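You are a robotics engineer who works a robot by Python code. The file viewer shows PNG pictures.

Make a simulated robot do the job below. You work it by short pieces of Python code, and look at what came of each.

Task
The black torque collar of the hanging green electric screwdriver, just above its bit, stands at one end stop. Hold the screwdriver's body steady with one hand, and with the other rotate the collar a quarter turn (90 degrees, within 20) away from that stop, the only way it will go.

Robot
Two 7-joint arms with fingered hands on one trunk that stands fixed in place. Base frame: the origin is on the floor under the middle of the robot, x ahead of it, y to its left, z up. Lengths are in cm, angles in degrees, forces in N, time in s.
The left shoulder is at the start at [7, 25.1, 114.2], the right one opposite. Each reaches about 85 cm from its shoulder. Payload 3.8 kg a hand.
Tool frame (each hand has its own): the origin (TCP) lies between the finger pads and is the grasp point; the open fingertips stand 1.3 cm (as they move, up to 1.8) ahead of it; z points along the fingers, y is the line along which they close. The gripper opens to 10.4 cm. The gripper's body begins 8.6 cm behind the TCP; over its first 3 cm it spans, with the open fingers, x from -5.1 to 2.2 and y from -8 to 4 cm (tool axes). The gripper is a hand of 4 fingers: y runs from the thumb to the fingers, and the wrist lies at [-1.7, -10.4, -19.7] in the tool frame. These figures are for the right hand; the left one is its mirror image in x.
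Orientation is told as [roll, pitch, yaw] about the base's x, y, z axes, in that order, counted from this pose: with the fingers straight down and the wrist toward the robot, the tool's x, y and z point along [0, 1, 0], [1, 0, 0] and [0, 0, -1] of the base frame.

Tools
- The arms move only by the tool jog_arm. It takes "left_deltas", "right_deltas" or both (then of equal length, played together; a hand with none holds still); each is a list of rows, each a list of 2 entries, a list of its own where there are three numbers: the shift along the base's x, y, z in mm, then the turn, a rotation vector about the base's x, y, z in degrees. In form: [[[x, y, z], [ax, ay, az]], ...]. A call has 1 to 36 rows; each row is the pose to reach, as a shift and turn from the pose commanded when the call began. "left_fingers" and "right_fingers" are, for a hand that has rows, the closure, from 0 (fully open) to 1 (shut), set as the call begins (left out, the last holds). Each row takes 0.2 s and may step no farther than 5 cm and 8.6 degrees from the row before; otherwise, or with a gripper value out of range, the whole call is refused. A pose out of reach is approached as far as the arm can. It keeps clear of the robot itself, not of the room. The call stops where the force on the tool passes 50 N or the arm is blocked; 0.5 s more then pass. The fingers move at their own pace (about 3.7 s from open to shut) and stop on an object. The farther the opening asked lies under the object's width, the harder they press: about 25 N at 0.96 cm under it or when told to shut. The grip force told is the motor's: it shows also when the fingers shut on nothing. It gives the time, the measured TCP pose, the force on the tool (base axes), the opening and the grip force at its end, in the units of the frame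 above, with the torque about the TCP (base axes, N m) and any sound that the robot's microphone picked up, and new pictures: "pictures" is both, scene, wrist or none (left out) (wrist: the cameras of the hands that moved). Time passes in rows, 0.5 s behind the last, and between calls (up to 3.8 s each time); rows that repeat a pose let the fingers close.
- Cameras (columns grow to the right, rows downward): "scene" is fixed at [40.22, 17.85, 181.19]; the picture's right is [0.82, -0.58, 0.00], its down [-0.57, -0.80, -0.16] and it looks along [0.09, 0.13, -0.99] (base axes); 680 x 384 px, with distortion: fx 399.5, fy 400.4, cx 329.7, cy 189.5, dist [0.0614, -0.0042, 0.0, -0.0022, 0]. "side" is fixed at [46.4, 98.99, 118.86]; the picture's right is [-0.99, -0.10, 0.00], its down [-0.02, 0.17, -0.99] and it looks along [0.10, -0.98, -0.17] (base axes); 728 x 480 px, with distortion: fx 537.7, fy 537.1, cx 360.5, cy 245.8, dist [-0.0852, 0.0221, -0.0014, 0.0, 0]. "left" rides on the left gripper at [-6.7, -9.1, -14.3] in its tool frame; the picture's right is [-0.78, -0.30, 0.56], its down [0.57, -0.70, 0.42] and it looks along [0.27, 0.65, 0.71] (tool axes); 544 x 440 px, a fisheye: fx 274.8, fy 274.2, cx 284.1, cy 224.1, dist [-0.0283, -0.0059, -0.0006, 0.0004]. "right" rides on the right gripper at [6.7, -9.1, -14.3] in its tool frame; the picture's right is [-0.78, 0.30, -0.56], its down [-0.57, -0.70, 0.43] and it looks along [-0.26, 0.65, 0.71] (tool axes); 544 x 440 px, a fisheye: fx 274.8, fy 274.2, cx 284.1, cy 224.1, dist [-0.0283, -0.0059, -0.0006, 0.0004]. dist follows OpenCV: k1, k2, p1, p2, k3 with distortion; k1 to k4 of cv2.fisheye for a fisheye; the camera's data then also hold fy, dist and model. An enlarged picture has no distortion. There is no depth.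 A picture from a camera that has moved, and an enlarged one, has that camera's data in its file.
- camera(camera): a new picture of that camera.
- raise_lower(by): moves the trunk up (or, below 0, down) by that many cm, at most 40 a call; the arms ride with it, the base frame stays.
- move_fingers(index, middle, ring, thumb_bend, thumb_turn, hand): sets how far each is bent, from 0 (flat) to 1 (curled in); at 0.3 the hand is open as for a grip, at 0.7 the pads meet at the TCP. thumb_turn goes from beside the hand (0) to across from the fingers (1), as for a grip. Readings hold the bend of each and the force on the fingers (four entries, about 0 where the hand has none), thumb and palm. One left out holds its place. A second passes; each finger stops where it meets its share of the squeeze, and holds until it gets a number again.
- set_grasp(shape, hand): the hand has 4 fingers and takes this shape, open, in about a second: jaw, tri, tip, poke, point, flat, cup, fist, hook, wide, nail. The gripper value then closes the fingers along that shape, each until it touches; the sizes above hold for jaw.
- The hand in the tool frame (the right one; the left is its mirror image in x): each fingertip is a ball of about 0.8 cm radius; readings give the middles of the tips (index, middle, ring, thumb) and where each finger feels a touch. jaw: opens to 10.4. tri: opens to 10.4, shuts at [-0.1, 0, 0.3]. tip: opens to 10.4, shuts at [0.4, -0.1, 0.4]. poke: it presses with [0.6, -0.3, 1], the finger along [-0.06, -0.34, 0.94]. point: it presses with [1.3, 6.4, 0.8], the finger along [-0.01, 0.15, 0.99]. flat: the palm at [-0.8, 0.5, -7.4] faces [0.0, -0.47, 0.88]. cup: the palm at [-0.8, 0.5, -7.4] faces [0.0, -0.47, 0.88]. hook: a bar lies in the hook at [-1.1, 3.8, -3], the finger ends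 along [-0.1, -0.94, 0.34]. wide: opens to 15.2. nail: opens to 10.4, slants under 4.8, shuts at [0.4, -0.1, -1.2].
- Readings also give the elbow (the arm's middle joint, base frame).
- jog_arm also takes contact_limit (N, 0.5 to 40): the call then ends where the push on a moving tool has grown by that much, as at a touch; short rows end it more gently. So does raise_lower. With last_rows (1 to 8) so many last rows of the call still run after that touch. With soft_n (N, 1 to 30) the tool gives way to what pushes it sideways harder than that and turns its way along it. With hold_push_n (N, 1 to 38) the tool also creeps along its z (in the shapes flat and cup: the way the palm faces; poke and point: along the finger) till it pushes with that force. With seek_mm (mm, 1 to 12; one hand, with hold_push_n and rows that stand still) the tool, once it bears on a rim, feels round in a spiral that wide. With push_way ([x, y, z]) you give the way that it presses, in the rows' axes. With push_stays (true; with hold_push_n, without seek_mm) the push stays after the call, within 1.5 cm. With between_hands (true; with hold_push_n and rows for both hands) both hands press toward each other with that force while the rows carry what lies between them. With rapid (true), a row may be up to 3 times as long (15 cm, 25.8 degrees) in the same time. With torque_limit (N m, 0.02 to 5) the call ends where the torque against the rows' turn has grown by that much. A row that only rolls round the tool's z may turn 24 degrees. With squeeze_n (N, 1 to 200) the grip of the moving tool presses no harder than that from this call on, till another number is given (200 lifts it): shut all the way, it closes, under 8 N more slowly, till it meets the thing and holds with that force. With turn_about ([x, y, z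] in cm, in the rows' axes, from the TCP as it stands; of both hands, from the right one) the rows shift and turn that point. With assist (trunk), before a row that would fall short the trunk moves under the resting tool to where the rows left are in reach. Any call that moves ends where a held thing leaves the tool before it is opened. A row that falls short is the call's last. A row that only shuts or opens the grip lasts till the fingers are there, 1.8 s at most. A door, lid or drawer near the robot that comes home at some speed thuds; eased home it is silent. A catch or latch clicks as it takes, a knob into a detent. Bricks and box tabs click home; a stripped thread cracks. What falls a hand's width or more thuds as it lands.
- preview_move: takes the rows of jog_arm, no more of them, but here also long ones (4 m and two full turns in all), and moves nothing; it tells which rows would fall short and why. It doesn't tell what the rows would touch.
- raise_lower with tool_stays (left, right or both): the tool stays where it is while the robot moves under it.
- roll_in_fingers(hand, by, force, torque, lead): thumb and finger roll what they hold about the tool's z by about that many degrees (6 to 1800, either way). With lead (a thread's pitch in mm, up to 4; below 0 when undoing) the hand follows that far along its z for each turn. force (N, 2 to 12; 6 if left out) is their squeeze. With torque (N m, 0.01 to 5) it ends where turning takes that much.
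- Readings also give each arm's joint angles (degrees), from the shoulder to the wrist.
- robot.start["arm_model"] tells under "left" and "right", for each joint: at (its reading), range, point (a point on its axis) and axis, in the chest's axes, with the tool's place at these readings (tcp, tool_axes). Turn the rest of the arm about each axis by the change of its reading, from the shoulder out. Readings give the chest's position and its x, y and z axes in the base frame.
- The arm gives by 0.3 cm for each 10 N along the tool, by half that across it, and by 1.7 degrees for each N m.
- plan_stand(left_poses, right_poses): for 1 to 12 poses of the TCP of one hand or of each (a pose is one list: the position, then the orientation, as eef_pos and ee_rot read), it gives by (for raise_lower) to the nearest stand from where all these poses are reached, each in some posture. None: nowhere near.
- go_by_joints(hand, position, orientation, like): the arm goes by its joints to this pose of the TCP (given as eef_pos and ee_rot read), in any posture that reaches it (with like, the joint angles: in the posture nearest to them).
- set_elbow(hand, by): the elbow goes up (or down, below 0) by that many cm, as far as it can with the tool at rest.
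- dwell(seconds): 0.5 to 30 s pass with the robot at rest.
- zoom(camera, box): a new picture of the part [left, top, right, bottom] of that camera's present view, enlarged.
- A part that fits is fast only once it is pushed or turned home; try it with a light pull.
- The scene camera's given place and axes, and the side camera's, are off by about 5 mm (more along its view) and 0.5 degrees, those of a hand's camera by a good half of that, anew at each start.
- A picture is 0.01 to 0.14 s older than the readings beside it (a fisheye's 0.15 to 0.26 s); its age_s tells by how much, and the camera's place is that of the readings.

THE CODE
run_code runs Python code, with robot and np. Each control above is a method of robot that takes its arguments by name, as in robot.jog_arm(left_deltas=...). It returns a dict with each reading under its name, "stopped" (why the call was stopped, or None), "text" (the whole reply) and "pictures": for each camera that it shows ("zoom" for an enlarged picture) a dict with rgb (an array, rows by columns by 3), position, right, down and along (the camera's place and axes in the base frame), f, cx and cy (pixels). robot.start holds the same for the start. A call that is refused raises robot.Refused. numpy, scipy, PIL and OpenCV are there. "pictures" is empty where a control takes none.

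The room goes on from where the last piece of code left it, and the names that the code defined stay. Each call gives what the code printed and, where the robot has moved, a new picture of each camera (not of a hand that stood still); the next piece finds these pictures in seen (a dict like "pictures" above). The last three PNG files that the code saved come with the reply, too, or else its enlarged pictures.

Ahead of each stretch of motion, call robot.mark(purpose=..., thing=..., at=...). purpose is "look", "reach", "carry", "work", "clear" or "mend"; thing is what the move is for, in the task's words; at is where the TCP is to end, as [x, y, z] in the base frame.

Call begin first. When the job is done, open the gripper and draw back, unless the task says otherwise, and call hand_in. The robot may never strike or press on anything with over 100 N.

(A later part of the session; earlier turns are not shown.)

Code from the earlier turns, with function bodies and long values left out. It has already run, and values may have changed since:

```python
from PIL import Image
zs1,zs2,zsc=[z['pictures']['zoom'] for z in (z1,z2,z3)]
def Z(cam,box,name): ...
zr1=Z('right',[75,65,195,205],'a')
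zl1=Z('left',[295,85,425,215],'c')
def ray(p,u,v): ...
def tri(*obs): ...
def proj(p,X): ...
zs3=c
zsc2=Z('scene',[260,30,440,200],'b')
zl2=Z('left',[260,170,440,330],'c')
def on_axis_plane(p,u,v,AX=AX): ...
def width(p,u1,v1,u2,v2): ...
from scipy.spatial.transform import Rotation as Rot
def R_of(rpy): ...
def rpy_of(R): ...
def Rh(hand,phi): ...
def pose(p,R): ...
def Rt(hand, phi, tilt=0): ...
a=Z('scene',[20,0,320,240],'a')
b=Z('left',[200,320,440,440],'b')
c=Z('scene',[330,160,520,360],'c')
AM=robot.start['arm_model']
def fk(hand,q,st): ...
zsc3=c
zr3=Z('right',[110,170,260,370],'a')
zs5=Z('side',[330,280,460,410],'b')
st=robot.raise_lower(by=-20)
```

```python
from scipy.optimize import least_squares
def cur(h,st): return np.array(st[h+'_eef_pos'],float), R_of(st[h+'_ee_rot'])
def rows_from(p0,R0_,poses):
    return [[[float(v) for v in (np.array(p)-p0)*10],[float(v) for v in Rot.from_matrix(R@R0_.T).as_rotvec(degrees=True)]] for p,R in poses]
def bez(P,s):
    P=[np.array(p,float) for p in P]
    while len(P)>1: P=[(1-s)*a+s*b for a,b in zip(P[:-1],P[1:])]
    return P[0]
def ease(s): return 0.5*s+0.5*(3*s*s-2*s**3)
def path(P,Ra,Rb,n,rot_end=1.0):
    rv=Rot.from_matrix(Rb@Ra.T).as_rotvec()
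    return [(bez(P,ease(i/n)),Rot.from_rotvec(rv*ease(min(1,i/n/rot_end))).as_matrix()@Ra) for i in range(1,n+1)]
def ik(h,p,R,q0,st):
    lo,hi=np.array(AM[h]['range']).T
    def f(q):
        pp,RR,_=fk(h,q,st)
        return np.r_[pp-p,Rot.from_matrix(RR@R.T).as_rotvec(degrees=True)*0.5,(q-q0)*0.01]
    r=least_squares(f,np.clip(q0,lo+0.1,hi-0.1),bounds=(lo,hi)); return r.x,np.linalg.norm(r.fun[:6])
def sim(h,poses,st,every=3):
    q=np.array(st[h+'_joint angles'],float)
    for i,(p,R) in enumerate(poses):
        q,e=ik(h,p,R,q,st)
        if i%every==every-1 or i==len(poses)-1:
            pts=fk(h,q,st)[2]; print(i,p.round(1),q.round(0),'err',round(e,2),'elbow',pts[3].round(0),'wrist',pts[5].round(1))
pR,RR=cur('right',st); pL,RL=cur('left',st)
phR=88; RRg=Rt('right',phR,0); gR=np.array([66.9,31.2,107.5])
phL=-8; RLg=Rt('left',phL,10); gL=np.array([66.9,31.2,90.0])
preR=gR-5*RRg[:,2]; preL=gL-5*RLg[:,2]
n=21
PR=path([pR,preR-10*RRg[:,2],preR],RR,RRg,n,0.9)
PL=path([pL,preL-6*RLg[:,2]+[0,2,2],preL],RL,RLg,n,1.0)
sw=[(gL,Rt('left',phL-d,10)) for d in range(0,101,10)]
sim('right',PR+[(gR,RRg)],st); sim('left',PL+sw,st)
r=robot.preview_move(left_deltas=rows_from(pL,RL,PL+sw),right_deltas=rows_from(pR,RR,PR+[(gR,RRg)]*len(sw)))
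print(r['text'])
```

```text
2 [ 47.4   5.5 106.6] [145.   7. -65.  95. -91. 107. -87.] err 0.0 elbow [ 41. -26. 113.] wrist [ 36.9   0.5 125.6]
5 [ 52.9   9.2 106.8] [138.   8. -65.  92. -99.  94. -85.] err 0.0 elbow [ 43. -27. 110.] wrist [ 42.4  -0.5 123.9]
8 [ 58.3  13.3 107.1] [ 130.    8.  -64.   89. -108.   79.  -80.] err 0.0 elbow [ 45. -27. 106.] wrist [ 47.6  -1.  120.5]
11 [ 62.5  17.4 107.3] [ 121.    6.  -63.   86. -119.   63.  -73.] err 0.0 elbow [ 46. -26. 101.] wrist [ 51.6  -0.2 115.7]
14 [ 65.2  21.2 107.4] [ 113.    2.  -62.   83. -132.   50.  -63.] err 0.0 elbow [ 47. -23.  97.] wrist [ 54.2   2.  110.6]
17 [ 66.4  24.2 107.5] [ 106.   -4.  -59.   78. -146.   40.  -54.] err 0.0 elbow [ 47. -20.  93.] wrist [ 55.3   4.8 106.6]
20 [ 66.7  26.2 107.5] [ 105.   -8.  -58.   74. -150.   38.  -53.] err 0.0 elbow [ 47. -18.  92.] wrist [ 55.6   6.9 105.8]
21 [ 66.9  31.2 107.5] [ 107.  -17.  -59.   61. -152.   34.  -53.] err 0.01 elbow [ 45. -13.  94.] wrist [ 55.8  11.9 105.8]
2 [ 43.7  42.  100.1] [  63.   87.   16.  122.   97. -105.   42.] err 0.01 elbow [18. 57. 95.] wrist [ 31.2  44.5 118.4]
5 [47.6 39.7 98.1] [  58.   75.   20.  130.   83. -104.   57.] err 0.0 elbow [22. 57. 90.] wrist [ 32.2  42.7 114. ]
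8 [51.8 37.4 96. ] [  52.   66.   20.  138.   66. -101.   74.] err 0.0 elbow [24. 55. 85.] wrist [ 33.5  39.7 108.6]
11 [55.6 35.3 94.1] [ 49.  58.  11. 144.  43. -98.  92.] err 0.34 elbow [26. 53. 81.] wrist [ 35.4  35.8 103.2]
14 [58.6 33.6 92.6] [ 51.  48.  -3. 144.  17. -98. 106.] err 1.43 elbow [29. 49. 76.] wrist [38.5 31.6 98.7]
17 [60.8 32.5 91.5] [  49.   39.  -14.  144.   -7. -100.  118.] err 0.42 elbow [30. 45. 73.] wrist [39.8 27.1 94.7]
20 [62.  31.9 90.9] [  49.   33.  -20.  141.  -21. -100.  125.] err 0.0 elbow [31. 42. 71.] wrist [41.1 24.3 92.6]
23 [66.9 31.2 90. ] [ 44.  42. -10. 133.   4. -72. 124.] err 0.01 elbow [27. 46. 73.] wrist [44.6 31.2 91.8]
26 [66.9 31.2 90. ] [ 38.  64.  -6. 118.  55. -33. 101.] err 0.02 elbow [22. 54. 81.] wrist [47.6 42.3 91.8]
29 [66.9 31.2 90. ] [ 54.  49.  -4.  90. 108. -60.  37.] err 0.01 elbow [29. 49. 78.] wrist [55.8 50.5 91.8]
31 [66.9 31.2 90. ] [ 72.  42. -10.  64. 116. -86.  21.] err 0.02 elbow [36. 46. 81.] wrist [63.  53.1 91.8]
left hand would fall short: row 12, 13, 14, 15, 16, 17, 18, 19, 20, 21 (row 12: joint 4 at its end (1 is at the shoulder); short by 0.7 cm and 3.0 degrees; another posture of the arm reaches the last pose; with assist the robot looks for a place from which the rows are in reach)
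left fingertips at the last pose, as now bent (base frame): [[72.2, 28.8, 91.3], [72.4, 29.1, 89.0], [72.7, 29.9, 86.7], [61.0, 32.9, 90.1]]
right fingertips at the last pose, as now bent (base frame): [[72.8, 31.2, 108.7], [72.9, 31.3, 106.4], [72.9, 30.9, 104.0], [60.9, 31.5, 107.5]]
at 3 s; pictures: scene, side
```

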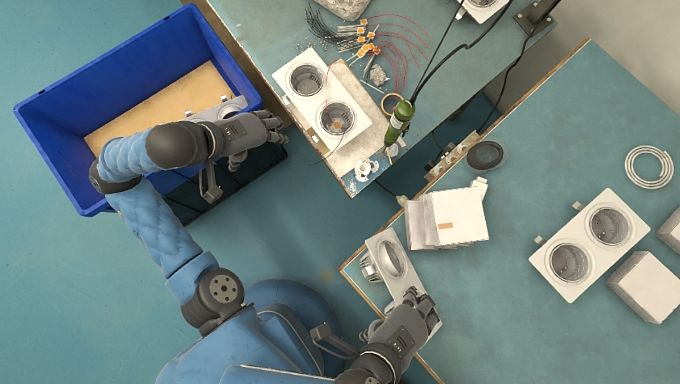

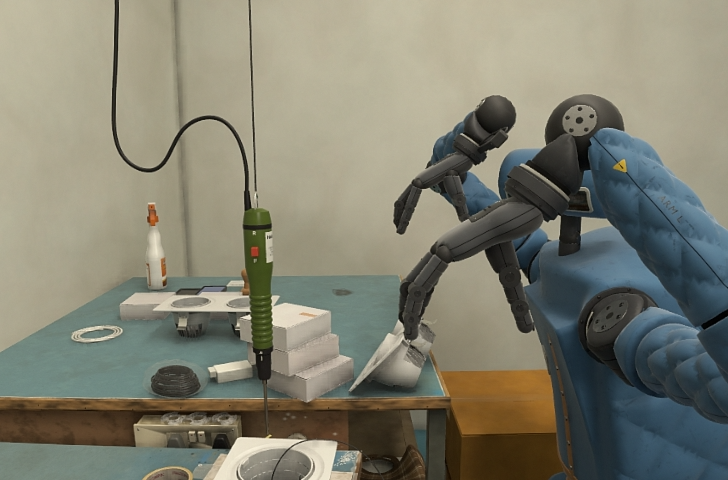

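```python
def on_z(p,u,v,z):
    o,d=ray(p,u,v); return (o+d*(z-o[2])/d[2]).round(1)
print('crate near edge',on_z(a,165,347,72.3),on_z(a,440,168,72.3))
def ik_el(h,p,R,q0,st,ez):
    lo,hi=np.array(AM[h]['range']).T
    def f(q):
        pp,RR,pts=fk(h,q,st)
        return np.r_[pp-p,Rot.from_matrix(RR@R.T).as_rotvec(degrees=True)*0.5,(pts[3][2]-ez)*0.3,(q-q0)*0.001]
    r=least_squares(f,np.clip(q0,lo+0.1,hi-0.1),bounds=(lo,hi)); return r.x,np.linalg.norm(r.fun[:6])
q0=np.array([105,-8,-58,74,-150,38,-53.])
for ez in (98,102,106,110):
    for P in (preR,gR):
        q,e=ik_el('right',P,RRg,q0,st,ez); print(ez,q.round(0),round(e,2),fk('right',q,st)[2][3].round(1))
qR,_=ik_el('right',preR,RRg,q0,st,104)
qs=np.array(st['right_joint angles'])
for s in np.linspace(0,1,11):
    p,R,pts=fk('right',qs+(qR-qs)*s,st); print(round(s,1),p.round(1),rpy_of(R).round(0),'el',pts[3].round(0),'wr',pts[5].round(0),'tips',(p+R@[0,6,0.4]).round(0),(p+R@[0,-6,0]).round(0))
```

```text
crate near edge [-6.9 64.2 72.3] [48.4 63.7 72.3]
98 [ 117.   -3.  -76.   74. -151.   31.  -31.] 0.0 [ 46.7 -20.5  98. ]
98 [ 117.  -13.  -74.   61. -150.   28.  -34.] 0.0 [ 45.5 -15.   98. ]
102 [ 125.   -2.  -87.   74. -154.   26.  -14.] 0.0 [ 46.  -21.2 102. ]
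102 [ 126.  -12.  -88.   61. -152.   24.  -15.] 0.0 [ 44.8 -15.7 102. ]
106 [ 134.   -2.  -99.   74. -162.   23.    7.] 0.0 [ 44.7 -20.9 106. ]
106 [ 135.  -12. -102.   61. -159.   20.    9.] 0.0 [ 43.3 -15.3 106. ]
110 [ 139.   -3. -106.   74. -164.   21.   18.] 0.45 [ 43.5 -20.3 108.4]
110 [ 141.  -14. -111.   61. -164.   18.   26.] 0.37 [ 41.8 -14.5 108.5]
0.0 [ 42.6   2.9 106.5] [-0. -0.  0.] el [ 39. -26. 115.] wr [ 32.   1. 126.] tips [ 49.   3. 106.] [ 37.   3. 106.]
0.1 [ 46.6   7.1 106.5] [13. -2. -6.] el [ 40. -25. 114.] wr [ 35.   2. 125.] tips [ 53.   7. 106.] [ 41.   8. 106.]
0.2 [ 50.7  10.8 106.9] [ 26.  -3. -11.] el [ 41. -25. 113.] wr [ 38.   3. 123.] tips [ 57.  10. 107.] [ 45.  12. 107.]
0.3 [ 54.7  13.9 107.7] [ 38.  -3. -16.] el [ 42. -24. 112.] wr [ 40.   4. 122.] tips [ 61.  13. 108.] [ 49.  16. 107.]
0.4 [ 58.3  16.5 108.7] [ 49.  -2. -18.] el [ 42. -24. 111.] wr [ 43.   5. 120.] tips [ 64.  15. 109.] [ 53.  18. 108.]
0.5 [ 61.4  18.6 109.6] [ 59.  -1. -20.] el [ 43. -23. 110.] wr [ 45.   5. 118.] tips [ 67.  17. 110.] [ 56.  21. 109.]
0.6 [ 63.8  20.4 110.3] [ 69.  -1. -19.] el [ 44. -23. 109.] wr [ 48.   6. 116.] tips [ 70.  19. 110.] [ 58.  22. 110.]
0.7 [ 65.6  22.  110.6] [ 77.  -0. -17.] el [ 44. -22. 108.] wr [ 50.   6. 113.] tips [ 71.  21. 111.] [ 60.  24. 111.]
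0.8 [ 66.6  23.5 110.3] [ 83.  -0. -13.] el [ 45. -22. 106.] wr [ 52.   7. 111.] tips [ 73.  23. 110.] [ 61.  25. 110.]
0.9 [ 66.9  24.9 109.3] [87. -0. -8.] el [ 45. -22. 105.] wr [ 54.   7. 108.] tips [ 73.  24. 109.] [ 61.  26. 109.]
1.0 [ 66.7  26.2 107.5] [90.  0. -2.] el [ 45. -21. 104.] wr [ 56.   7. 106.] tips [ 73.  26. 108.] [ 61.  26. 108.]
at 3 s; pictures: none, as the robot has not moved
```

```python
robot.mark(purpose='reach',thing="screwdriver's body",at=[66.9,31.2,107.5])
st=robot.go_by_joints(hand='right',position=[float(v) for v in preR],orientation=[float(v) for v in rpy_of(RRg)],like=[float(v) for v in qR])
print(st['text'])
```

```text
t: 7.8
left_eef_pos: [40.66, 43.9, 101.65]
left_ee_rot: [-0.2, 0.2, 0.0]
left_force: [0.0, 0.2, 0.5]
left_ft_torque: [-0.02, -0.02, -0.01]
left_opening: 10.38
left_finger_force: 0.0
left_shape: jaw
left_bend: [0.3, 0.3, 0.3, 0.3, 0.98]
left_finger forces: [0.0, 0.0, 0.1, 0.0, 0.1, 0.0]
left_fingertips: [[-1.2, 5.87, 0.3], [1.03, 6.02, 0.4], [3.45, 5.94, -0.03], [-0.02, -6.0, 0.09]]
left_joint angles: [63.0, 96.9, 14.9, 117.1, 105.9, -104.9, 29.7]
left_elbow: [13.91, 56.96, 99.07]
right_eef_pos: [66.59, 26.19, 107.5]
right_ee_rot: [89.9, 0.1, -2.2]
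right_force: [-0.6, -0.4, -0.6]
right_ft_torque: [-0.01, -0.01, -0.02]
right_opening: 10.38
right_finger_force: 0.1
right_shape: jaw
right_bend: [0.3, 0.3, 0.3, 0.3, 0.98]
right_finger forces: [0.0, 0.0, 0.1, 0.1, 0.0, 0.1]
right_fingertips: [[1.13, 5.89, 0.34], [-1.14, 6.04, 0.34], [-3.52, 5.94, -0.02], [0.02, -6.0, 0.07]]
right_joint angles: [143.0, -3.9, -110.9, 75.6, 8.2, -21.7, -148.5]
right_elbow: [42.44, -19.92, 109.9]
trunk travel left (down, up): [-9.4, 66.2]
chest position: [13.51, 0.08, 94.29]
chest axes: [[0.9358, -0.0007, -0.3526], [0.0, 1.0, -0.0019], [0.3526, 0.0017, 0.9358]]
at 8 s; pictures: scene, right, side
```

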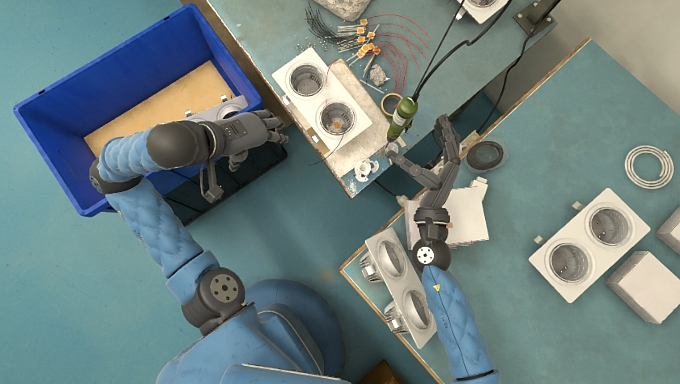

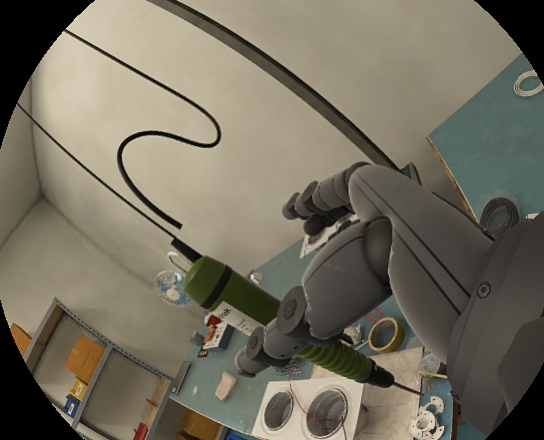

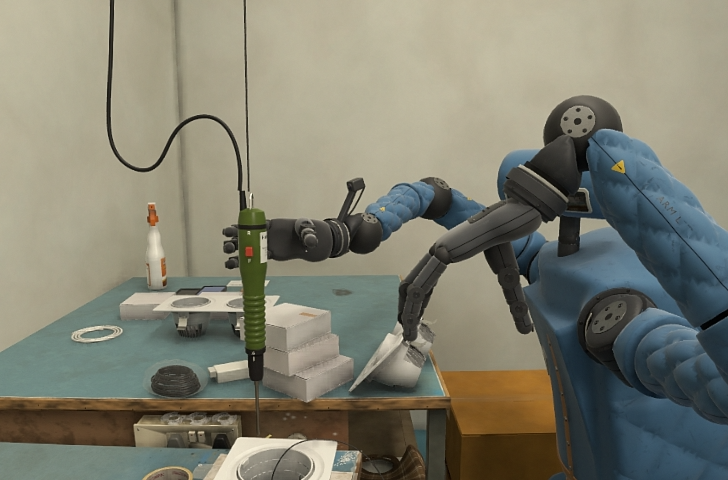

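```python
s1=Z('side',[225,195,305,385],'a')
s2=Z('scene',[360,85,470,185],'b')
s3=Z('right',[160,220,430,420],'c')
for i in range(4):
    r=robot.zoom(camera='side',box=[225,325,305,405]); p=r['pictures']['zoom']; im=p['rgb'].astype(int)
    g=(im[60:110,:,1]>im[60:110,:,2]+20)&(im[60:110,:,1]>im[60:110,:,0]+3)
    print(r.get('t'),np.nonzero(g)[1].mean())
im=zs2['rgb'].astype(int);g=(im[60:110,:,1]>im[60:110,:,2]+20)&(im[60:110,:,1]>im[60:110,:,0]+3);print('start',np.nonzero(g)[1].mean())
```

```text
a {'position': [46.4, 98.99, 118.86], 'right': [-0.9948, -0.102, 0.0], 'down': [-0.0173, 0.1685, -0.9856], 'along': [0.1005, -0.9804, -0.1694], 'f': 1340.0, 'cx': 604.0, 'cy': 127.2, 'age_s': 0.024} (479, 728, 3)
b {'position': [40.22, 17.85, 181.19], 'right': [0.8151, -0.5793, 0.0], 'down': [-0.5716, -0.8042, -0.163], 'along': [0.0944, 0.1329, -0.9866], 'f': 1547.7, 'cx': 11.0, 'cy': 402.2, 'age_s': 0.033} (385, 680, 3)
c {'position': [57.08, 12.23, 114.1], 'right': [0.276, -0.5695, -0.7743], 'down': [-0.6852, 0.4484, -0.574], 'along': [0.674, 0.689, -0.2665], 'f': 387.0, 'cx': 243.2, 'cy': 72.9, 'age_s': 0.226} (544, 544, 3)
None 321.2064352243861
None 212.44557543917256
None 196.43678536426003
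None 196.63879817113
start 351.2476675148431
at 14 s; pictures: a.png, b.png, c.png
```

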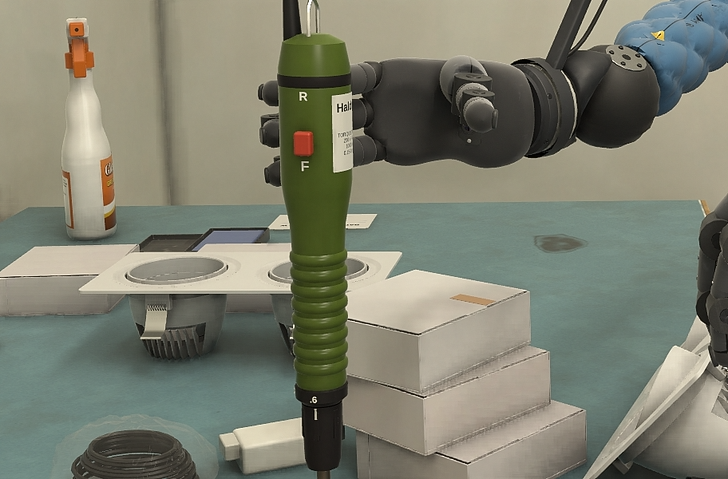

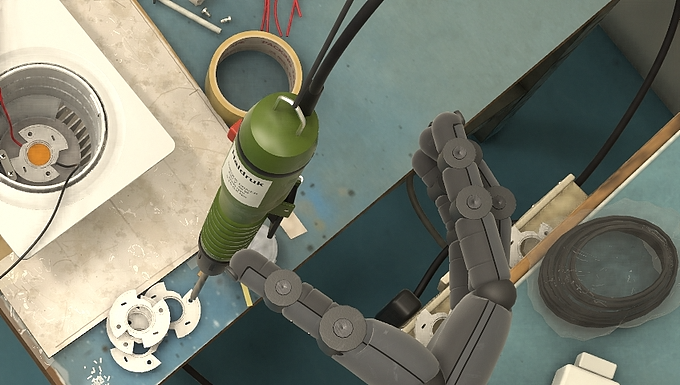

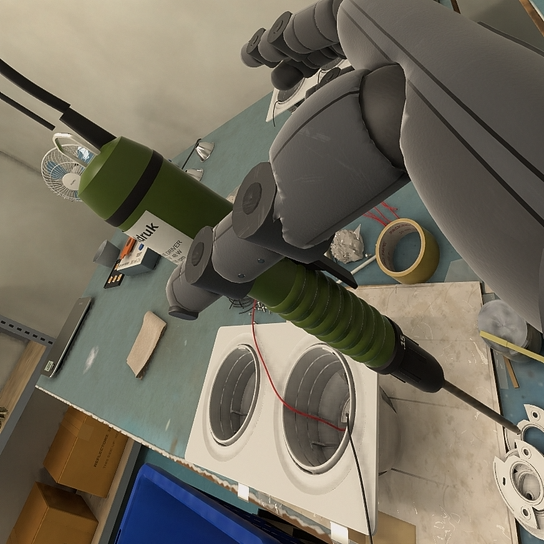

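```python
def sample(n=8):
    out=[]
    for i in range(n):
        r=robot.camera(camera='side'); im=r['pictures']['side']['rgb'].astype(int)[300:345,200:330]
        g=(im[:,:,1]>im[:,:,2]+20)&(im[:,:,1]>im[:,:,0]+3)
        out.append(round((np.nonzero(g)[1].mean()+200-u_rest)*0.139,2))
    return out
im=robot.start['pictures']['side']['rgb'].astype(int)[300:345,200:330]
u_rest=np.nonzero((im[:,:,1]>im[:,:,2]+20)&(im[:,:,1]>im[:,:,0]+3))[1].mean()+200
robot.mark(purpose='mend',thing="swinging screwdriver",at=[float(v) for v in preR])
st=robot.dwell(seconds=10)
print(st['t'],sample(10))
```

```text
23.7 [np.float64(1.59), np.float64(1.59), np.float64(1.59), np.float64(1.59), np.float64(1.59), np.float64(1.59), np.float64(1.6), np.float64(1.59), np.float64(1.59), np.float64(1.59)]
at 24 s; pictures: scene, side
```

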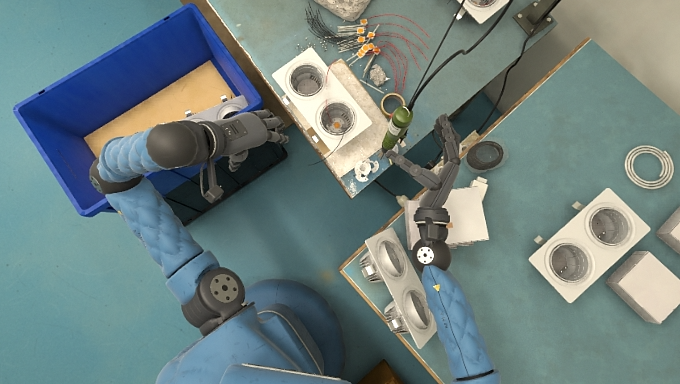

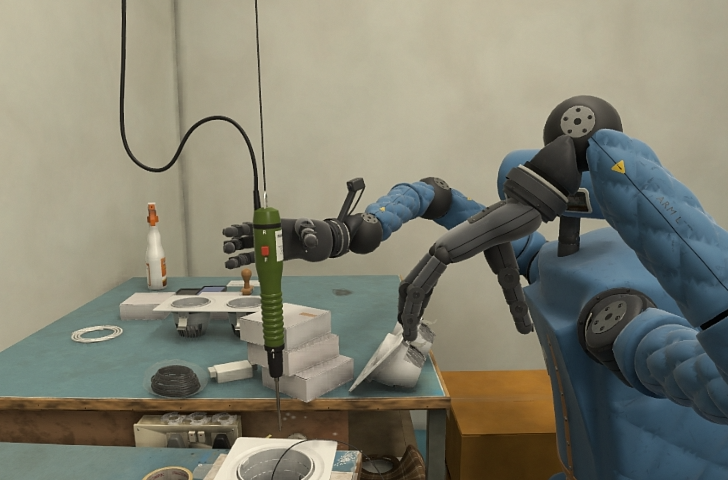

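```python
pL,RL=cur('left',st)
WL=np.array([1.7,-10.4,-19.7])
phL=-10; RLg=Rt('left',phL,10); gL=np.array([66.9,31.2,90.0]); preL=gL-4.5*RLg[:,2]
w0=pL+RL@WL; w1=preL+RLg@WL
n=22
W=path([w0,np.array([38.5,42,108]),w1],RL,RLg,n,1.0)
PL=[(w-R@WL,R) for w,R in W]
sw=[(gL,Rt('left',phL-d,10)) for d in range(0,101,10)]
sim('left',PL+sw,st,2)
for p,R in PL[::2]+PL[-1:]:
    print(p.round(1),'idx',(p+R@[-1.2,5.9,0.3]).round(1),'ring',(p+R@[3.5,5.9,0]).round(1),'thumb',(p+R@[0,-6,0.1]).round(1),'cam',(p+R@[-6.7,-9.1,-14.3]).round(1))
r=robot.preview_move(left_deltas=rows_from(pL,RL,PL+sw)); print(r['text'])
```

```text
1 [ 42.8  42.9 100.9] [  64.   92.   14.  119.  101. -103.   36.] err 0.0 elbow [16. 57. 97.] wrist [ 31.2  45.2 119.8]
3 [45.6 41.6 99.9] [  63.   87.   14.  122.   94. -101.   44.] err 0.0 elbow [18. 57. 95.] wrist [ 32.4  44.4 117.7]
5 [48.8 40.2 98.9] [ 60.  81.  14. 125.  86. -98.  55.] err 0.0 elbow [20. 57. 92.] wrist [ 33.7  43.3 115.1]
7 [52.1 38.7 98. ] [ 58.  77.  13. 129.  76. -94.  66.] err 0.0 elbow [21. 57. 90.] wrist [ 35.2  41.7 112.2]
9 [55.2 37.4 97.1] [ 56.  72.  10. 133.  64. -91.  79.] err 0.0 elbow [23. 56. 88.] wrist [ 36.5  39.8 109.1]
11 [57.9 36.2 96.2] [ 55.  67.   5. 137.  50. -90.  91.] err 0.0 elbow [25. 55. 85.] wrist [ 37.8  37.4 105.8]
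13 [60.  35.1 95.2] [ 55.  60.  -1. 139.  35. -91. 103.] err 0.0 elbow [27. 53. 82.] wrist [ 38.9  34.8 102.6]
15 [61.4 34.2 94.1] [ 54.  54.  -7. 141.  20. -94. 112.] err 0.0 elbow [28. 51. 79.] wrist [39.8 32.1 99.5]
17 [62.2 33.3 92.9] [ 52.  48. -13. 142.   6. -96. 120.] err 0.0 elbow [29. 48. 76.] wrist [40.5 29.4 96.7]
19 [62.5 32.6 91.8] [ 51.  43. -17. 142.  -6. -98. 126.] err 0.0 elbow [30. 46. 74.] wrist [41.  27.  94.3]
21 [62.5 32.  90.8] [ 50.  39. -21. 141. -15. -99. 131.] err 0.0 elbow [30. 44. 73.] wrist [41.4 25.1 92.5]
23 [66.9 31.2 90. ] [ 49.  42. -18. 133.  -5. -82. 131.] err 0.01 elbow [29. 46. 73.] wrist [44.9 28.1 91.8]
25 [66.9 31.2 90. ] [ 40.  55.  -7. 129.  21. -55. 126.] err 0.01 elbow [24. 51. 77.] wrist [45.1 35.8 91.8]
27 [66.9 31.2 90. ] [ 42.  72. -15. 117.  57. -24. 105.] err 0.04 elbow [22. 55. 85.] wrist [48.  43.  91.8]
29 [66.9 31.2 90. ] [ 49.  56.  -5.  99. 105. -47.  45.] err 0.02 elbow [26. 52. 79.] wrist [53.2 48.7 91.8]
31 [66.9 31.2 90. ] [ 65.  47. -10.  76. 117. -74.  26.] err 0.01 elbow [33. 48. 80.] wrist [60.  52.4 91.8]
32 [66.9 31.2 90. ] [ 75.  42. -13.  61. 119. -87.  19.] err 0.02 elbow [36. 46. 82.] wrist [63.8 53.2 91.8]
[ 41.6  43.4 101.3] idx [ 47.6  42.4 101.1] ring [ 47.4  47.1 101.3] thumb [ 35.6  43.3 101.1] cam [ 32.4  36.9 115.6]
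[ 44.1  42.3 100.4] idx [ 50.1  41.7 100.7] ring [ 49.6  46.4 100.5] thumb [38.2 41.6 99.8] cam [ 34.5  36.1 114.6]
[47.1 40.9 99.4] idx [ 53.1  41.  100.2] ring [52.2 45.5 99.5] thumb [41.4 39.6 98.4] cam [ 36.9  35.2 113.4]
[50.4 39.4 98.4] idx [56.2 40.3 99.8] ring [54.9 44.6 98.4] thumb [45.  37.3 97.1] cam [ 39.5  34.1 112. ]
[53.7 38.  97.5] idx [59.2 39.8 99.3] ring [57.5 43.7 97.3] thumb [48.7 35.1 96. ] cam [ 42.   32.9 110.6]
[56.6 36.8 96.7] idx [61.6 39.5 98.7] ring [59.7 42.8 96. ] thumb [52.2 33.  95. ] cam [ 44.2  31.7 109. ]
[59.  35.6 95.7] idx [63.3 39.2 97.9] ring [61.4 42.  94.6] thumb [55.3 31.2 94.2] cam [ 46.   30.5 107.4]
[60.7 34.7 94.7] idx [64.4 39.  96.8] ring [62.5 41.1 93. ] thumb [57.8 29.6 93.4] cam [ 47.2  29.2 105.6]
[61.8 33.8 93.5] idx [64.7 38.7 95.4] ring [63.  40.1 91.2] thumb [59.6 28.3 92.6] cam [ 47.9  28.  103.8]
[62.4 33.  92.3] idx [64.6 38.3 93.9] ring [63.2 39.1 89.5] thumb [60.8 27.2 91.8] cam [ 48.2  26.8 102. ]
[62.5 32.3 91.2] idx [64.3 37.9 92.5] ring [63.1 38.3 88. ] thumb [61.4 26.4 91.1] cam [ 48.3  25.7 100.5]
[62.5 32.  90.8] idx [64.1 37.7 91.9] ring [63.  37.9 87.3] thumb [61.6 26.  90.8] cam [48.2 25.3 99.9]
every row is in reach
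left fingertips at the last pose, as now bent (base frame): [[72.2, 28.5, 91.2], [72.4, 28.8, 88.9], [72.7, 29.5, 86.6], [61.1, 32.9, 90.0]]
at 24 s; pictures: scene, side
```

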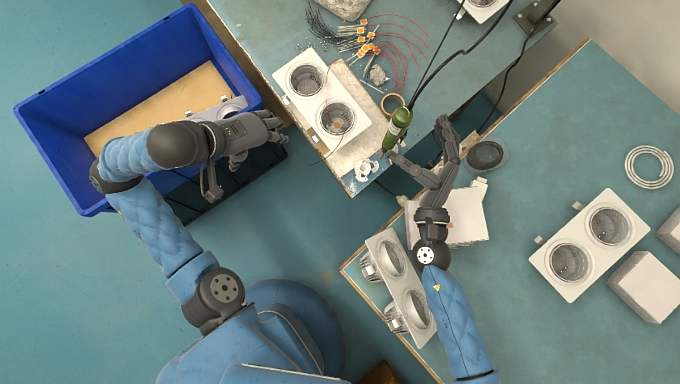

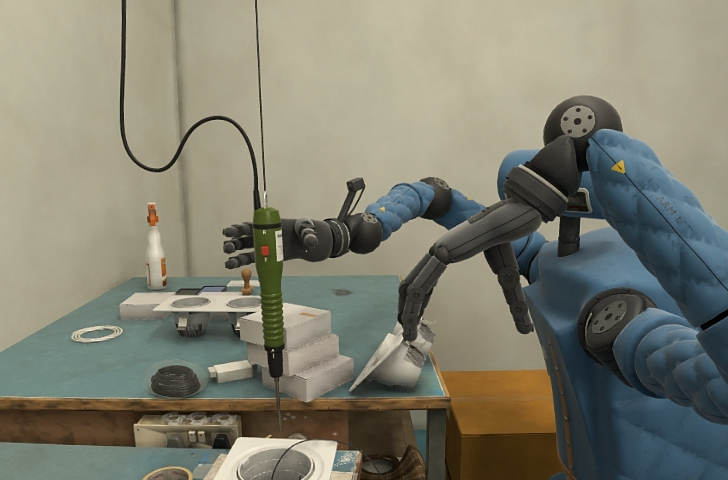

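```python
import cv2
def green_c(im,box):
    x0,y0,x1,y1=box; s=im.astype(int)[y0:y1,x0:x1]
    g=(s[:,:,1]>s[:,:,2]+20)&(s[:,:,1]>s[:,:,0]+3); yy,xx=np.nonzero(g); return np.array([xx.mean()+x0,yy.mean()+y0])
c_rest=green_c(robot.start['pictures']['scene']['rgb'],(365,80,440,165))
def offs():
    im=robot.camera(camera='scene')['pictures']['scene']['rgb']; d=(green_c(im,(365,80,440,165))-c_rest)*78/400
    return (d[0]*np.array([0.815,-0.579])+d[1]*np.array([-0.579,-0.815])).round(2)
robot.mark(purpose='reach',thing="black torque collar",at=[66.9,31.2,90.0])
st=robot.set_grasp(shape='tri',hand='left'); print(st['t'],offs(),st['left_fingertips'],st['left_bend'])
robot.mark(purpose='mend',thing="swinging screwdriver",at=[float(v) for v in preR])
for i in range(4):
    st=robot.dwell(seconds=0.5); print(st['t'],offs())
```

```text
24.7 [1.04 0.75] [[-1.2, 5.87, 0.3], [1.03, 6.02, 0.4], [2.97, -0.72, -5.08], [-0.02, -6.0, 0.09]] [0.3, 0.3, 0.93, 0.3, 0.98]
25.2 [-0.24 -0.14]
26.2 [0.67 0.54]
27.1 [-0.4  -0.28]
28.0 [0.53 0.45]
at 28 s; pictures: scene, side
```

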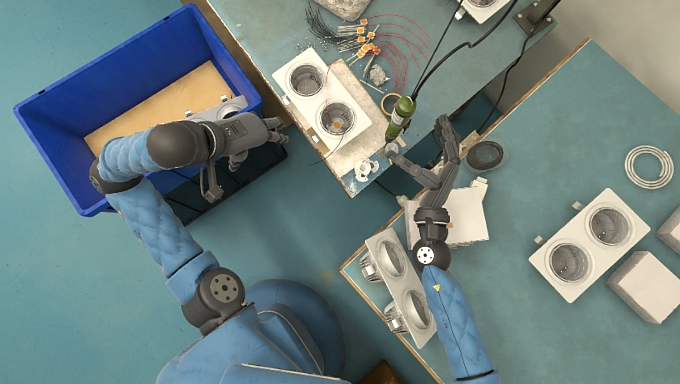

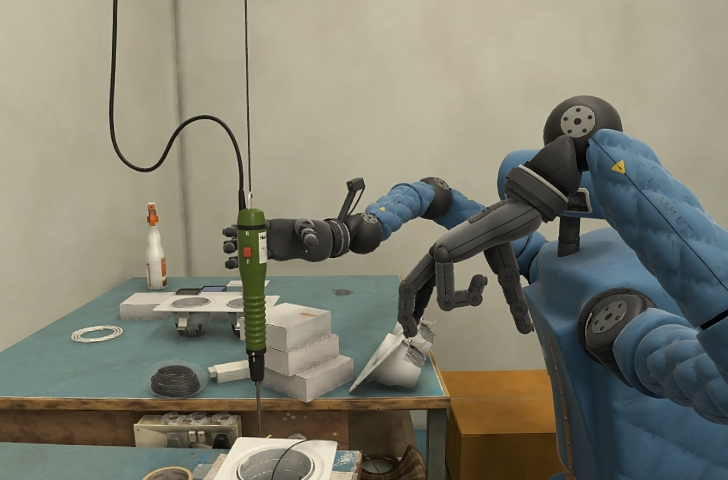

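```python
pR,RR=cur('right',st)
tips=[pR+RR@np.array(t) for t in st['right_fingertips']]
def overlay(p,pts,name,r_cm=0.8,scale=2):
    im=cv2.resize(p['rgb'],None,fx=scale,fy=scale,interpolation=cv2.INTER_CUBIC).copy()
    for X in pts:
        uv=proj(p,X); z=(np.array(X)-p['position'])@np.array(p['along'])
        cv2.circle(im,tuple(int(round((v+0.5)*scale-0.5)) for v in uv),int(p['f']*r_cm/z*scale),(255,0,0),1)
    Image.fromarray(im).save(name+'.png')
print(np.round(tips,2))
print([proj(s1,t).round(0) for t in tips]); print([proj(s2,t).round(0) for t in tips]); print([proj(s3,t).round(0) for t in tips])
overlay(s1,tips,'a'); overlay(s2,tips,'b'); overlay(s3,tips,'c')
```

```text
[[ 72.47  26.34 108.61]
 [ 72.61  26.33 106.34]
 [ 72.49  25.97 103.96]
 [ 60.58  26.48 107.54]]
[array([276.,  81.]), array([275., 121.]), array([281., 161.]), array([483., 104.])]
[array([448., 128.]), array([437., 142.]), array([427., 164.]), array([248., 268.])]
[array([252.,  54.]), array([283.,  75.]), array([317.,  97.]), array([186., 289.])]
at 28 s; pictures: a.png, b.png, c.png
```

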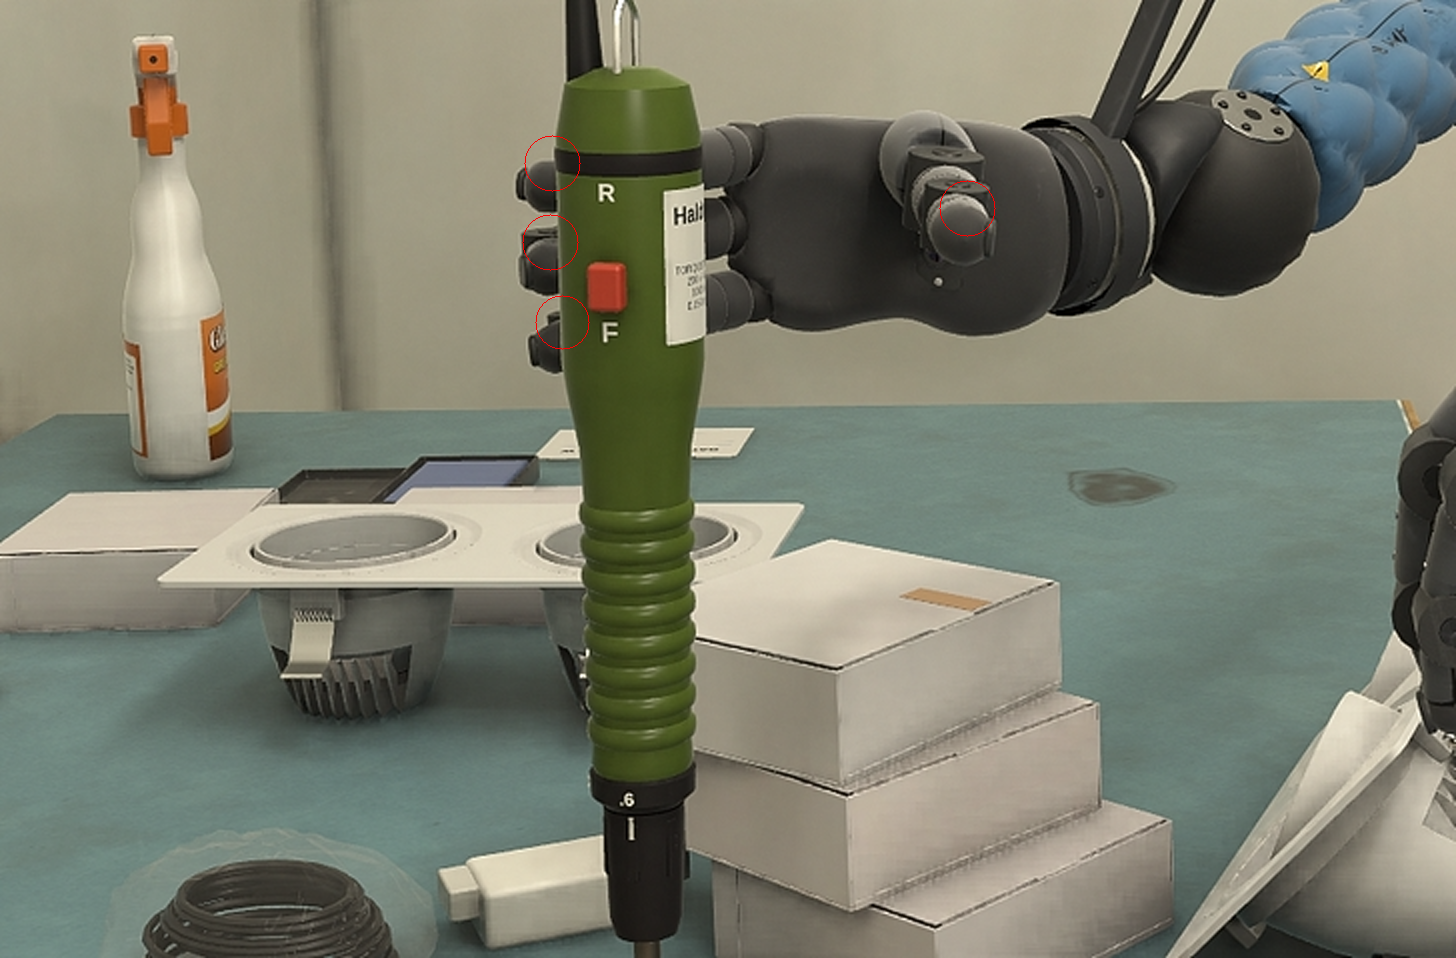

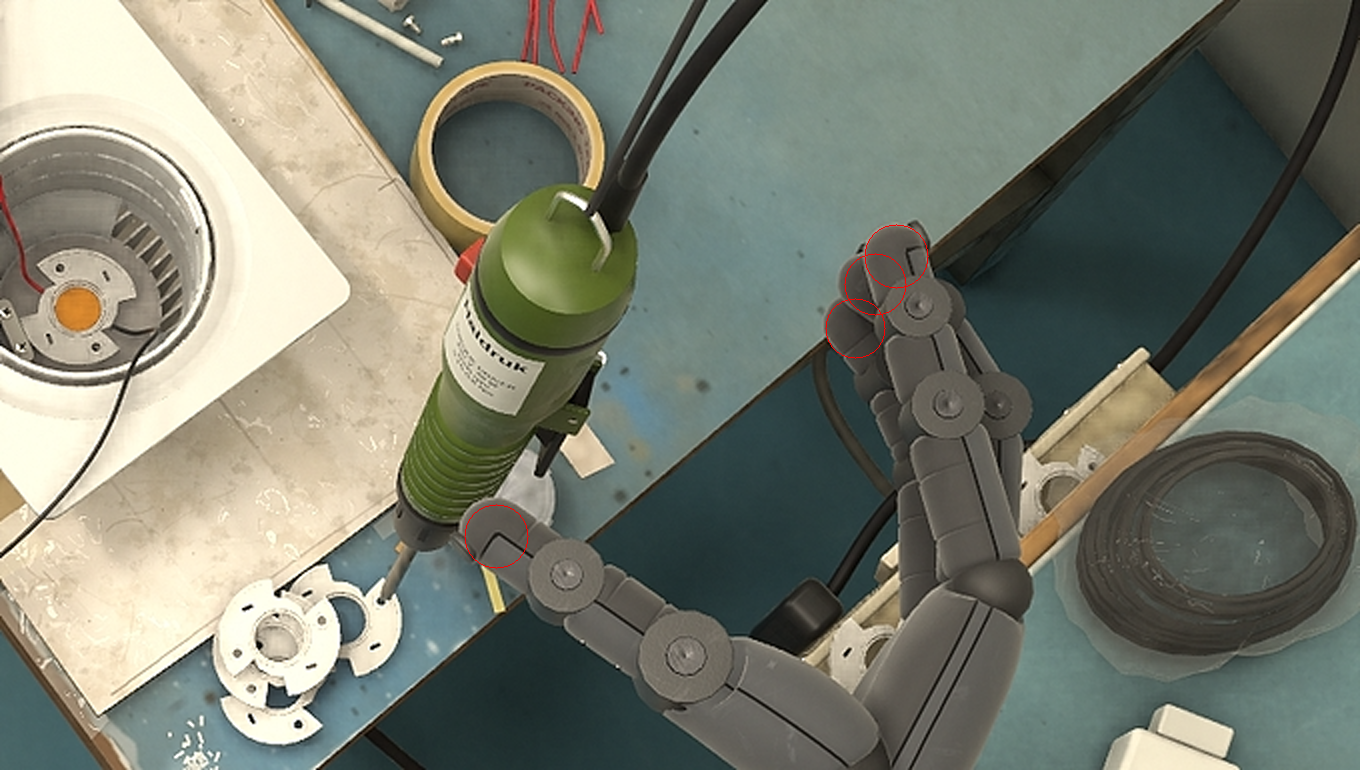

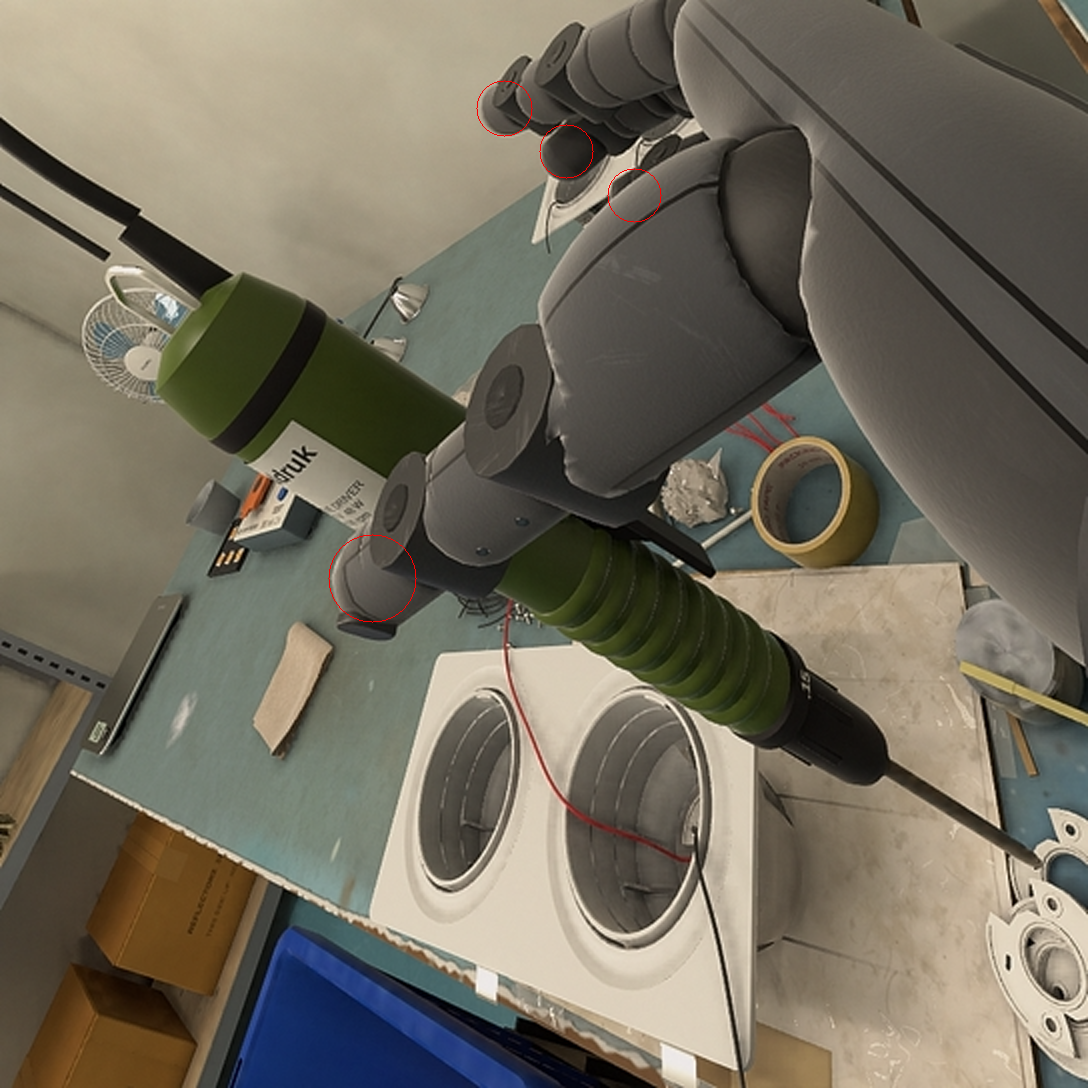

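```python
def fix(p):
    q=dict(p); q['cx']=p['cx']-4.5/1340*p['f']; q['cy']=p['cy']+12/1340*p['f']; return q
f1=fix(zs1)
print('bit tip',tri((f1,380,446),(zr1,325,478),(zl1,332,505),(zsc,266,290)))
print('loop top',tri((f1,360,3),(zr1,364,141),(zl1,118,100),(zsc,380,76)))
print('collar bottom',tri((f1,374,343),(zr1,331,422),(zl1,295,438)))
print('ring top',tri((f1,371,287),(zr1,336,390),(zl1,274,398),(zsc,296,232)))
print('red',tri((f1,358,112),(zl1,142,261),(zsc,312,104),(zr1,315,227)))
print('panel corner near',tri((fix(zs3),469,351),(zsc2,300,277),(zl2,334,262)))
print('wire top',tri((fix(zs3),420,348),(zsc2,318,252),(zl2,305,237)))
f2=fix(zs2)
print('collar top',width(f2,308,171,402,165),'cyl end',width(f2,318,298,403,294),'bottom',width(f2,324,315,398,311))
```

```text
bit tip (array([66.59, 31.17, 80.69]), [0.38, 0.27, 0.44, 0.1])
loop top (array([ 66.72,  31.08, 114.61]), [0.06, 0.14, 0.05, 0.16])
collar bottom (array([66.73, 31.18, 89.09]), [0.3, 0.15, 0.33])
ring top (array([66.62, 31.12, 93.46]), [0.08, 0.25, 0.33, 0.25])
red (array([ 66.51,  33.36, 107.2 ]), [0.09, 0.33, 0.11, 0.26])
panel corner near (array([55.52, 38.23, 84.24]), [0.29, 0.18, 0.4])
wire top (array([58.43, 39.08, 84.78]), [0.42, 0.15, 0.27])
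collar top (array([66.51, 31.07, 92.62]), 2.16) cyl end (array([66.47, 31.06, 89.46]), 1.97) bottom (array([66.48, 31.07, 89.04]), 1.71)
at 28 s; pictures: none, as the robot has not moved
```

```python
AX=np.array([66.65,31.12])
gR=np.array([66.65,31.12,108.0]); gL=np.array([66.65,31.12,90.7]); preL=gL-4.5*RLg[:,2]
pL,RL=cur('left',st); pR,RR=cur('right',st)
w0=pL+RL@WL; w1=preL+RLg@WL
n=22
PL=[(w-R@WL,R) for w,R in path([w0,np.array([38.5,42,108.5]),w1],RL,RLg,n,1.0)]
PR=path([pR,gR],RR,RRg,n)
rl,rr=rows_from(pL,RL,PL),rows_from(pR,RR,PR)
r=robot.preview_move(left_deltas=rl,right_deltas=rr); print(r['text'])
if 'every row is in reach' in r['text']:
    robot.mark(purpose='reach',thing="screwdriver's body",at=[float(v) for v in gR])
    st=robot.jog_arm(left_deltas=rl,right_deltas=rr,right_fingers=0.2,left_fingers=0.35)
    print(st['text'])
```

```text
every row is in reach
left fingertips at the last pose, as now bent (base frame): [[63.7, 37.4, 92.7], [63.4, 37.6, 90.4], [56.3, 32.0, 89.5], [61.3, 25.8, 91.5]]
right fingertips at the last pose, as now bent (base frame): [[72.7, 31.2, 109.2], [72.8, 31.3, 106.9], [72.8, 30.9, 104.5], [60.8, 31.4, 108.0]]
t: 33.8
left_eef_pos: [62.32, 31.71, 91.37]
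left_ee_rot: [-79.8, 0.1, 80.1]
left_force: [-0.7, 0.3, 0.0]
left_ft_torque: [0.0, -0.02, 0.02]
left_opening: 6.44
left_finger_force: 0.0
left_shape: tri
left_bend: [0.44, 0.44, 0.95, 0.46, 0.99]
left_finger forces: [0.0, 0.0, 0.1, 0.1, 0.0, 0.0]
left_fingertips: [[-1.08, 4.08, 0.4], [1.08, 4.18, 0.39], [3.08, -0.73, -5.41], [-0.04, -4.3, 0.31]]
left_joint angles: [54.9, 42.6, -25.6, 142.6, -12.5, -103.2, 134.3]
left_elbow: [30.98, 45.65, 74.73]
right_eef_pos: [66.77, 31.12, 107.93]
right_ee_rot: [89.9, 0.1, -2.0]
right_force: [-1.1, -0.4, -0.6]
right_ft_torque: [-0.01, 0.02, 0.01]
right_opening: 8.11
right_finger_force: 0.1
right_shape: jaw
right_bend: [0.38, 0.38, 0.38, 0.39, 0.99]
right_finger forces: [0.1, 0.1, 0.0, 0.0, 0.0, 0.0]
right_fingertips: [[1.09, 4.9, 0.43], [-1.08, 4.97, 0.41], [-3.36, 4.97, -0.03], [0.02, -4.98, 0.35]]
right_joint angles: [140.8, -13.1, -108.9, 62.8, 17.1, -18.8, -157.9]
right_elbow: [42.09, -14.92, 108.55]
left joints allow a turn about the tool's z of: [160.0, -20.0]
right joints allow a turn about the tool's z of: [10.0, -30.0]
trunk travel left (down, up): [-9.4, 66.2]
chest position: [13.56, 0.07, 94.16]
chest axes: [[0.9352, -0.0005, -0.3542], [0.0, 1.0, -0.0015], [0.3542, 0.0014, 0.9351]]
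at 34 s; pictures: scene, right, left, side
```

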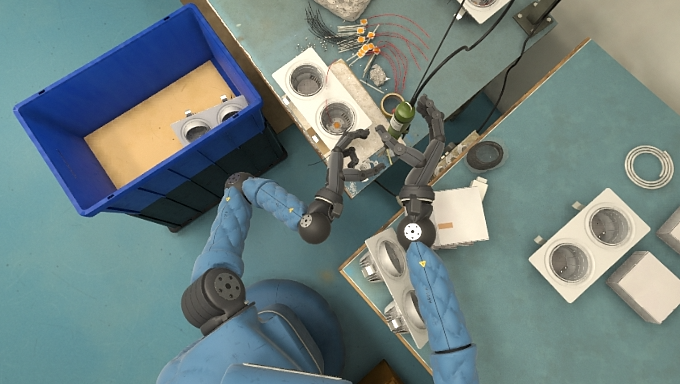

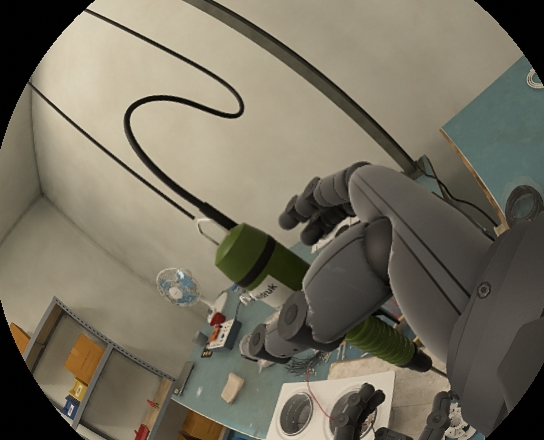

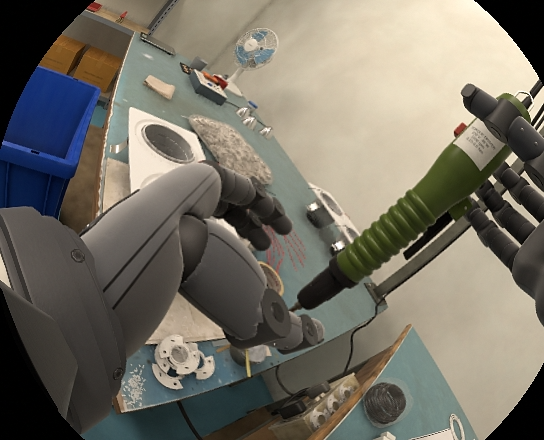

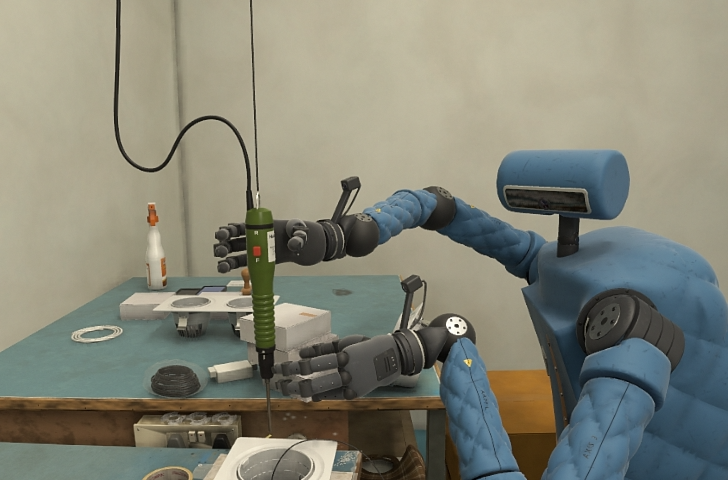

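```python
robot.mark(purpose='reach',thing="screwdriver's body",at=[float(v) for v in gR])
still=[[0,0,0],[0,0,0]]
st=robot.jog_arm(right_deltas=[still]*4,right_fingers=1.0,squeeze_n=22)
print(st['text'])
s1=Z('side',[225,195,305,385],'a')
s2=Z('scene',[350,85,460,185],'b')
s3=Z('left',[270,80,540,350],'c')
```

```text
t: 36.8
left_eef_pos: [62.31, 31.71, 91.38]
left_ee_rot: [-79.8, 0.1, 80.1]
left_force: [0.0, -1.2, -0.3]
left_mean force: [-0.07, -0.03, -0.12]
left_ft_torque: [-0.01, -0.01, 0.02]
left_opening: 6.44
left_finger_force: 0.0
left_shape: tri
left_bend: [0.44, 0.44, 0.95, 0.46, 0.99]
left_finger forces: [0.0, 0.0, 0.1, 0.1, 0.0, 0.0]
left_fingertips: [[-1.08, 4.08, 0.4], [1.08, 4.18, 0.39], [3.08, -0.73, -5.41], [-0.04, -4.3, 0.31]]
left_joint angles: [54.9, 42.6, -25.6, 142.6, -12.5, -103.2, 134.3]
left_elbow: [30.98, 45.65, 74.73]
right_eef_pos: [66.77, 31.12, 107.94]
right_ee_rot: [89.9, 0.1, -2.0]
right_force: [-0.2, -0.5, -0.1]
right_mean force: [-0.05, 0.06, 0.04]
right_ft_torque: [0.0, -0.03, 0.0]
right_opening: 2.81
right_finger_force: 22.1
right_shape: jaw
right_bend: [0.61, 0.61, 0.61, 0.6, 1.0]
right_finger forces: [12.1, 5.1, 4.0, 0.0, 20.0, 0.1]
right_fingertips: [[0.93, 1.94, 0.5], [-1.1, 2.06, 0.24], [-3.08, 1.96, 0.07], [0.01, -2.55, 0.32]]
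right_touch: [[0.95, 1.52, 0.22], [-1.13, 1.46, 0.22], [-3.15, 1.37, -0.08], [-0.03, -2.12, 0.01]]
right_joint angles: [140.8, -13.1, -108.9, 62.8, 17.0, -18.8, -157.9]
right_elbow: [42.09, -14.92, 108.55]
right joints allow a turn about the tool's z of: [10.0, -30.0]
trunk travel left (down, up): [-9.4, 66.2]
chest position: [13.56, 0.07, 94.16]
chest axes: [[0.9352, -0.0005, -0.3542], [0.0, 1.0, -0.0015], [0.3542, 0.0014, 0.9352]]
a {'position': [46.4, 98.99, 118.86], 'right': [-0.9948, -0.102, 0.0], 'down': [-0.0173, 0.1685, -0.9856], 'along': [0.1005, -0.9804, -0.1694], 'f': 1340.0, 'cx': 604.0, 'cy': 127.2, 'age_s': 0.021} (479, 728, 3)
b {'position': [40.22, 17.85, 181.19], 'right': [0.8151, -0.5793, 0.0], 'down': [-0.5716, -0.8042, -0.163], 'along': [0.0944, 0.1329, -0.9866], 'f': 1547.7, 'cx': 49.5, 'cy': 402.2, 'age_s': 0.042} (385, 680, 3)
c {'position': [48.05, 25.06, 100.53], 'right': [0.6265, -0.4079, 0.6643], 'down': [0.1906, -0.7462, -0.6379], 'along': [0.7558, 0.5261, -0.3897], 'f': 293.4, 'cx': 16.5, 'cy': 298.2, 'age_s': 0.217} (544, 544, 3)
at 37 s; pictures: scene, right, side, a.png, b.png, c.png
```

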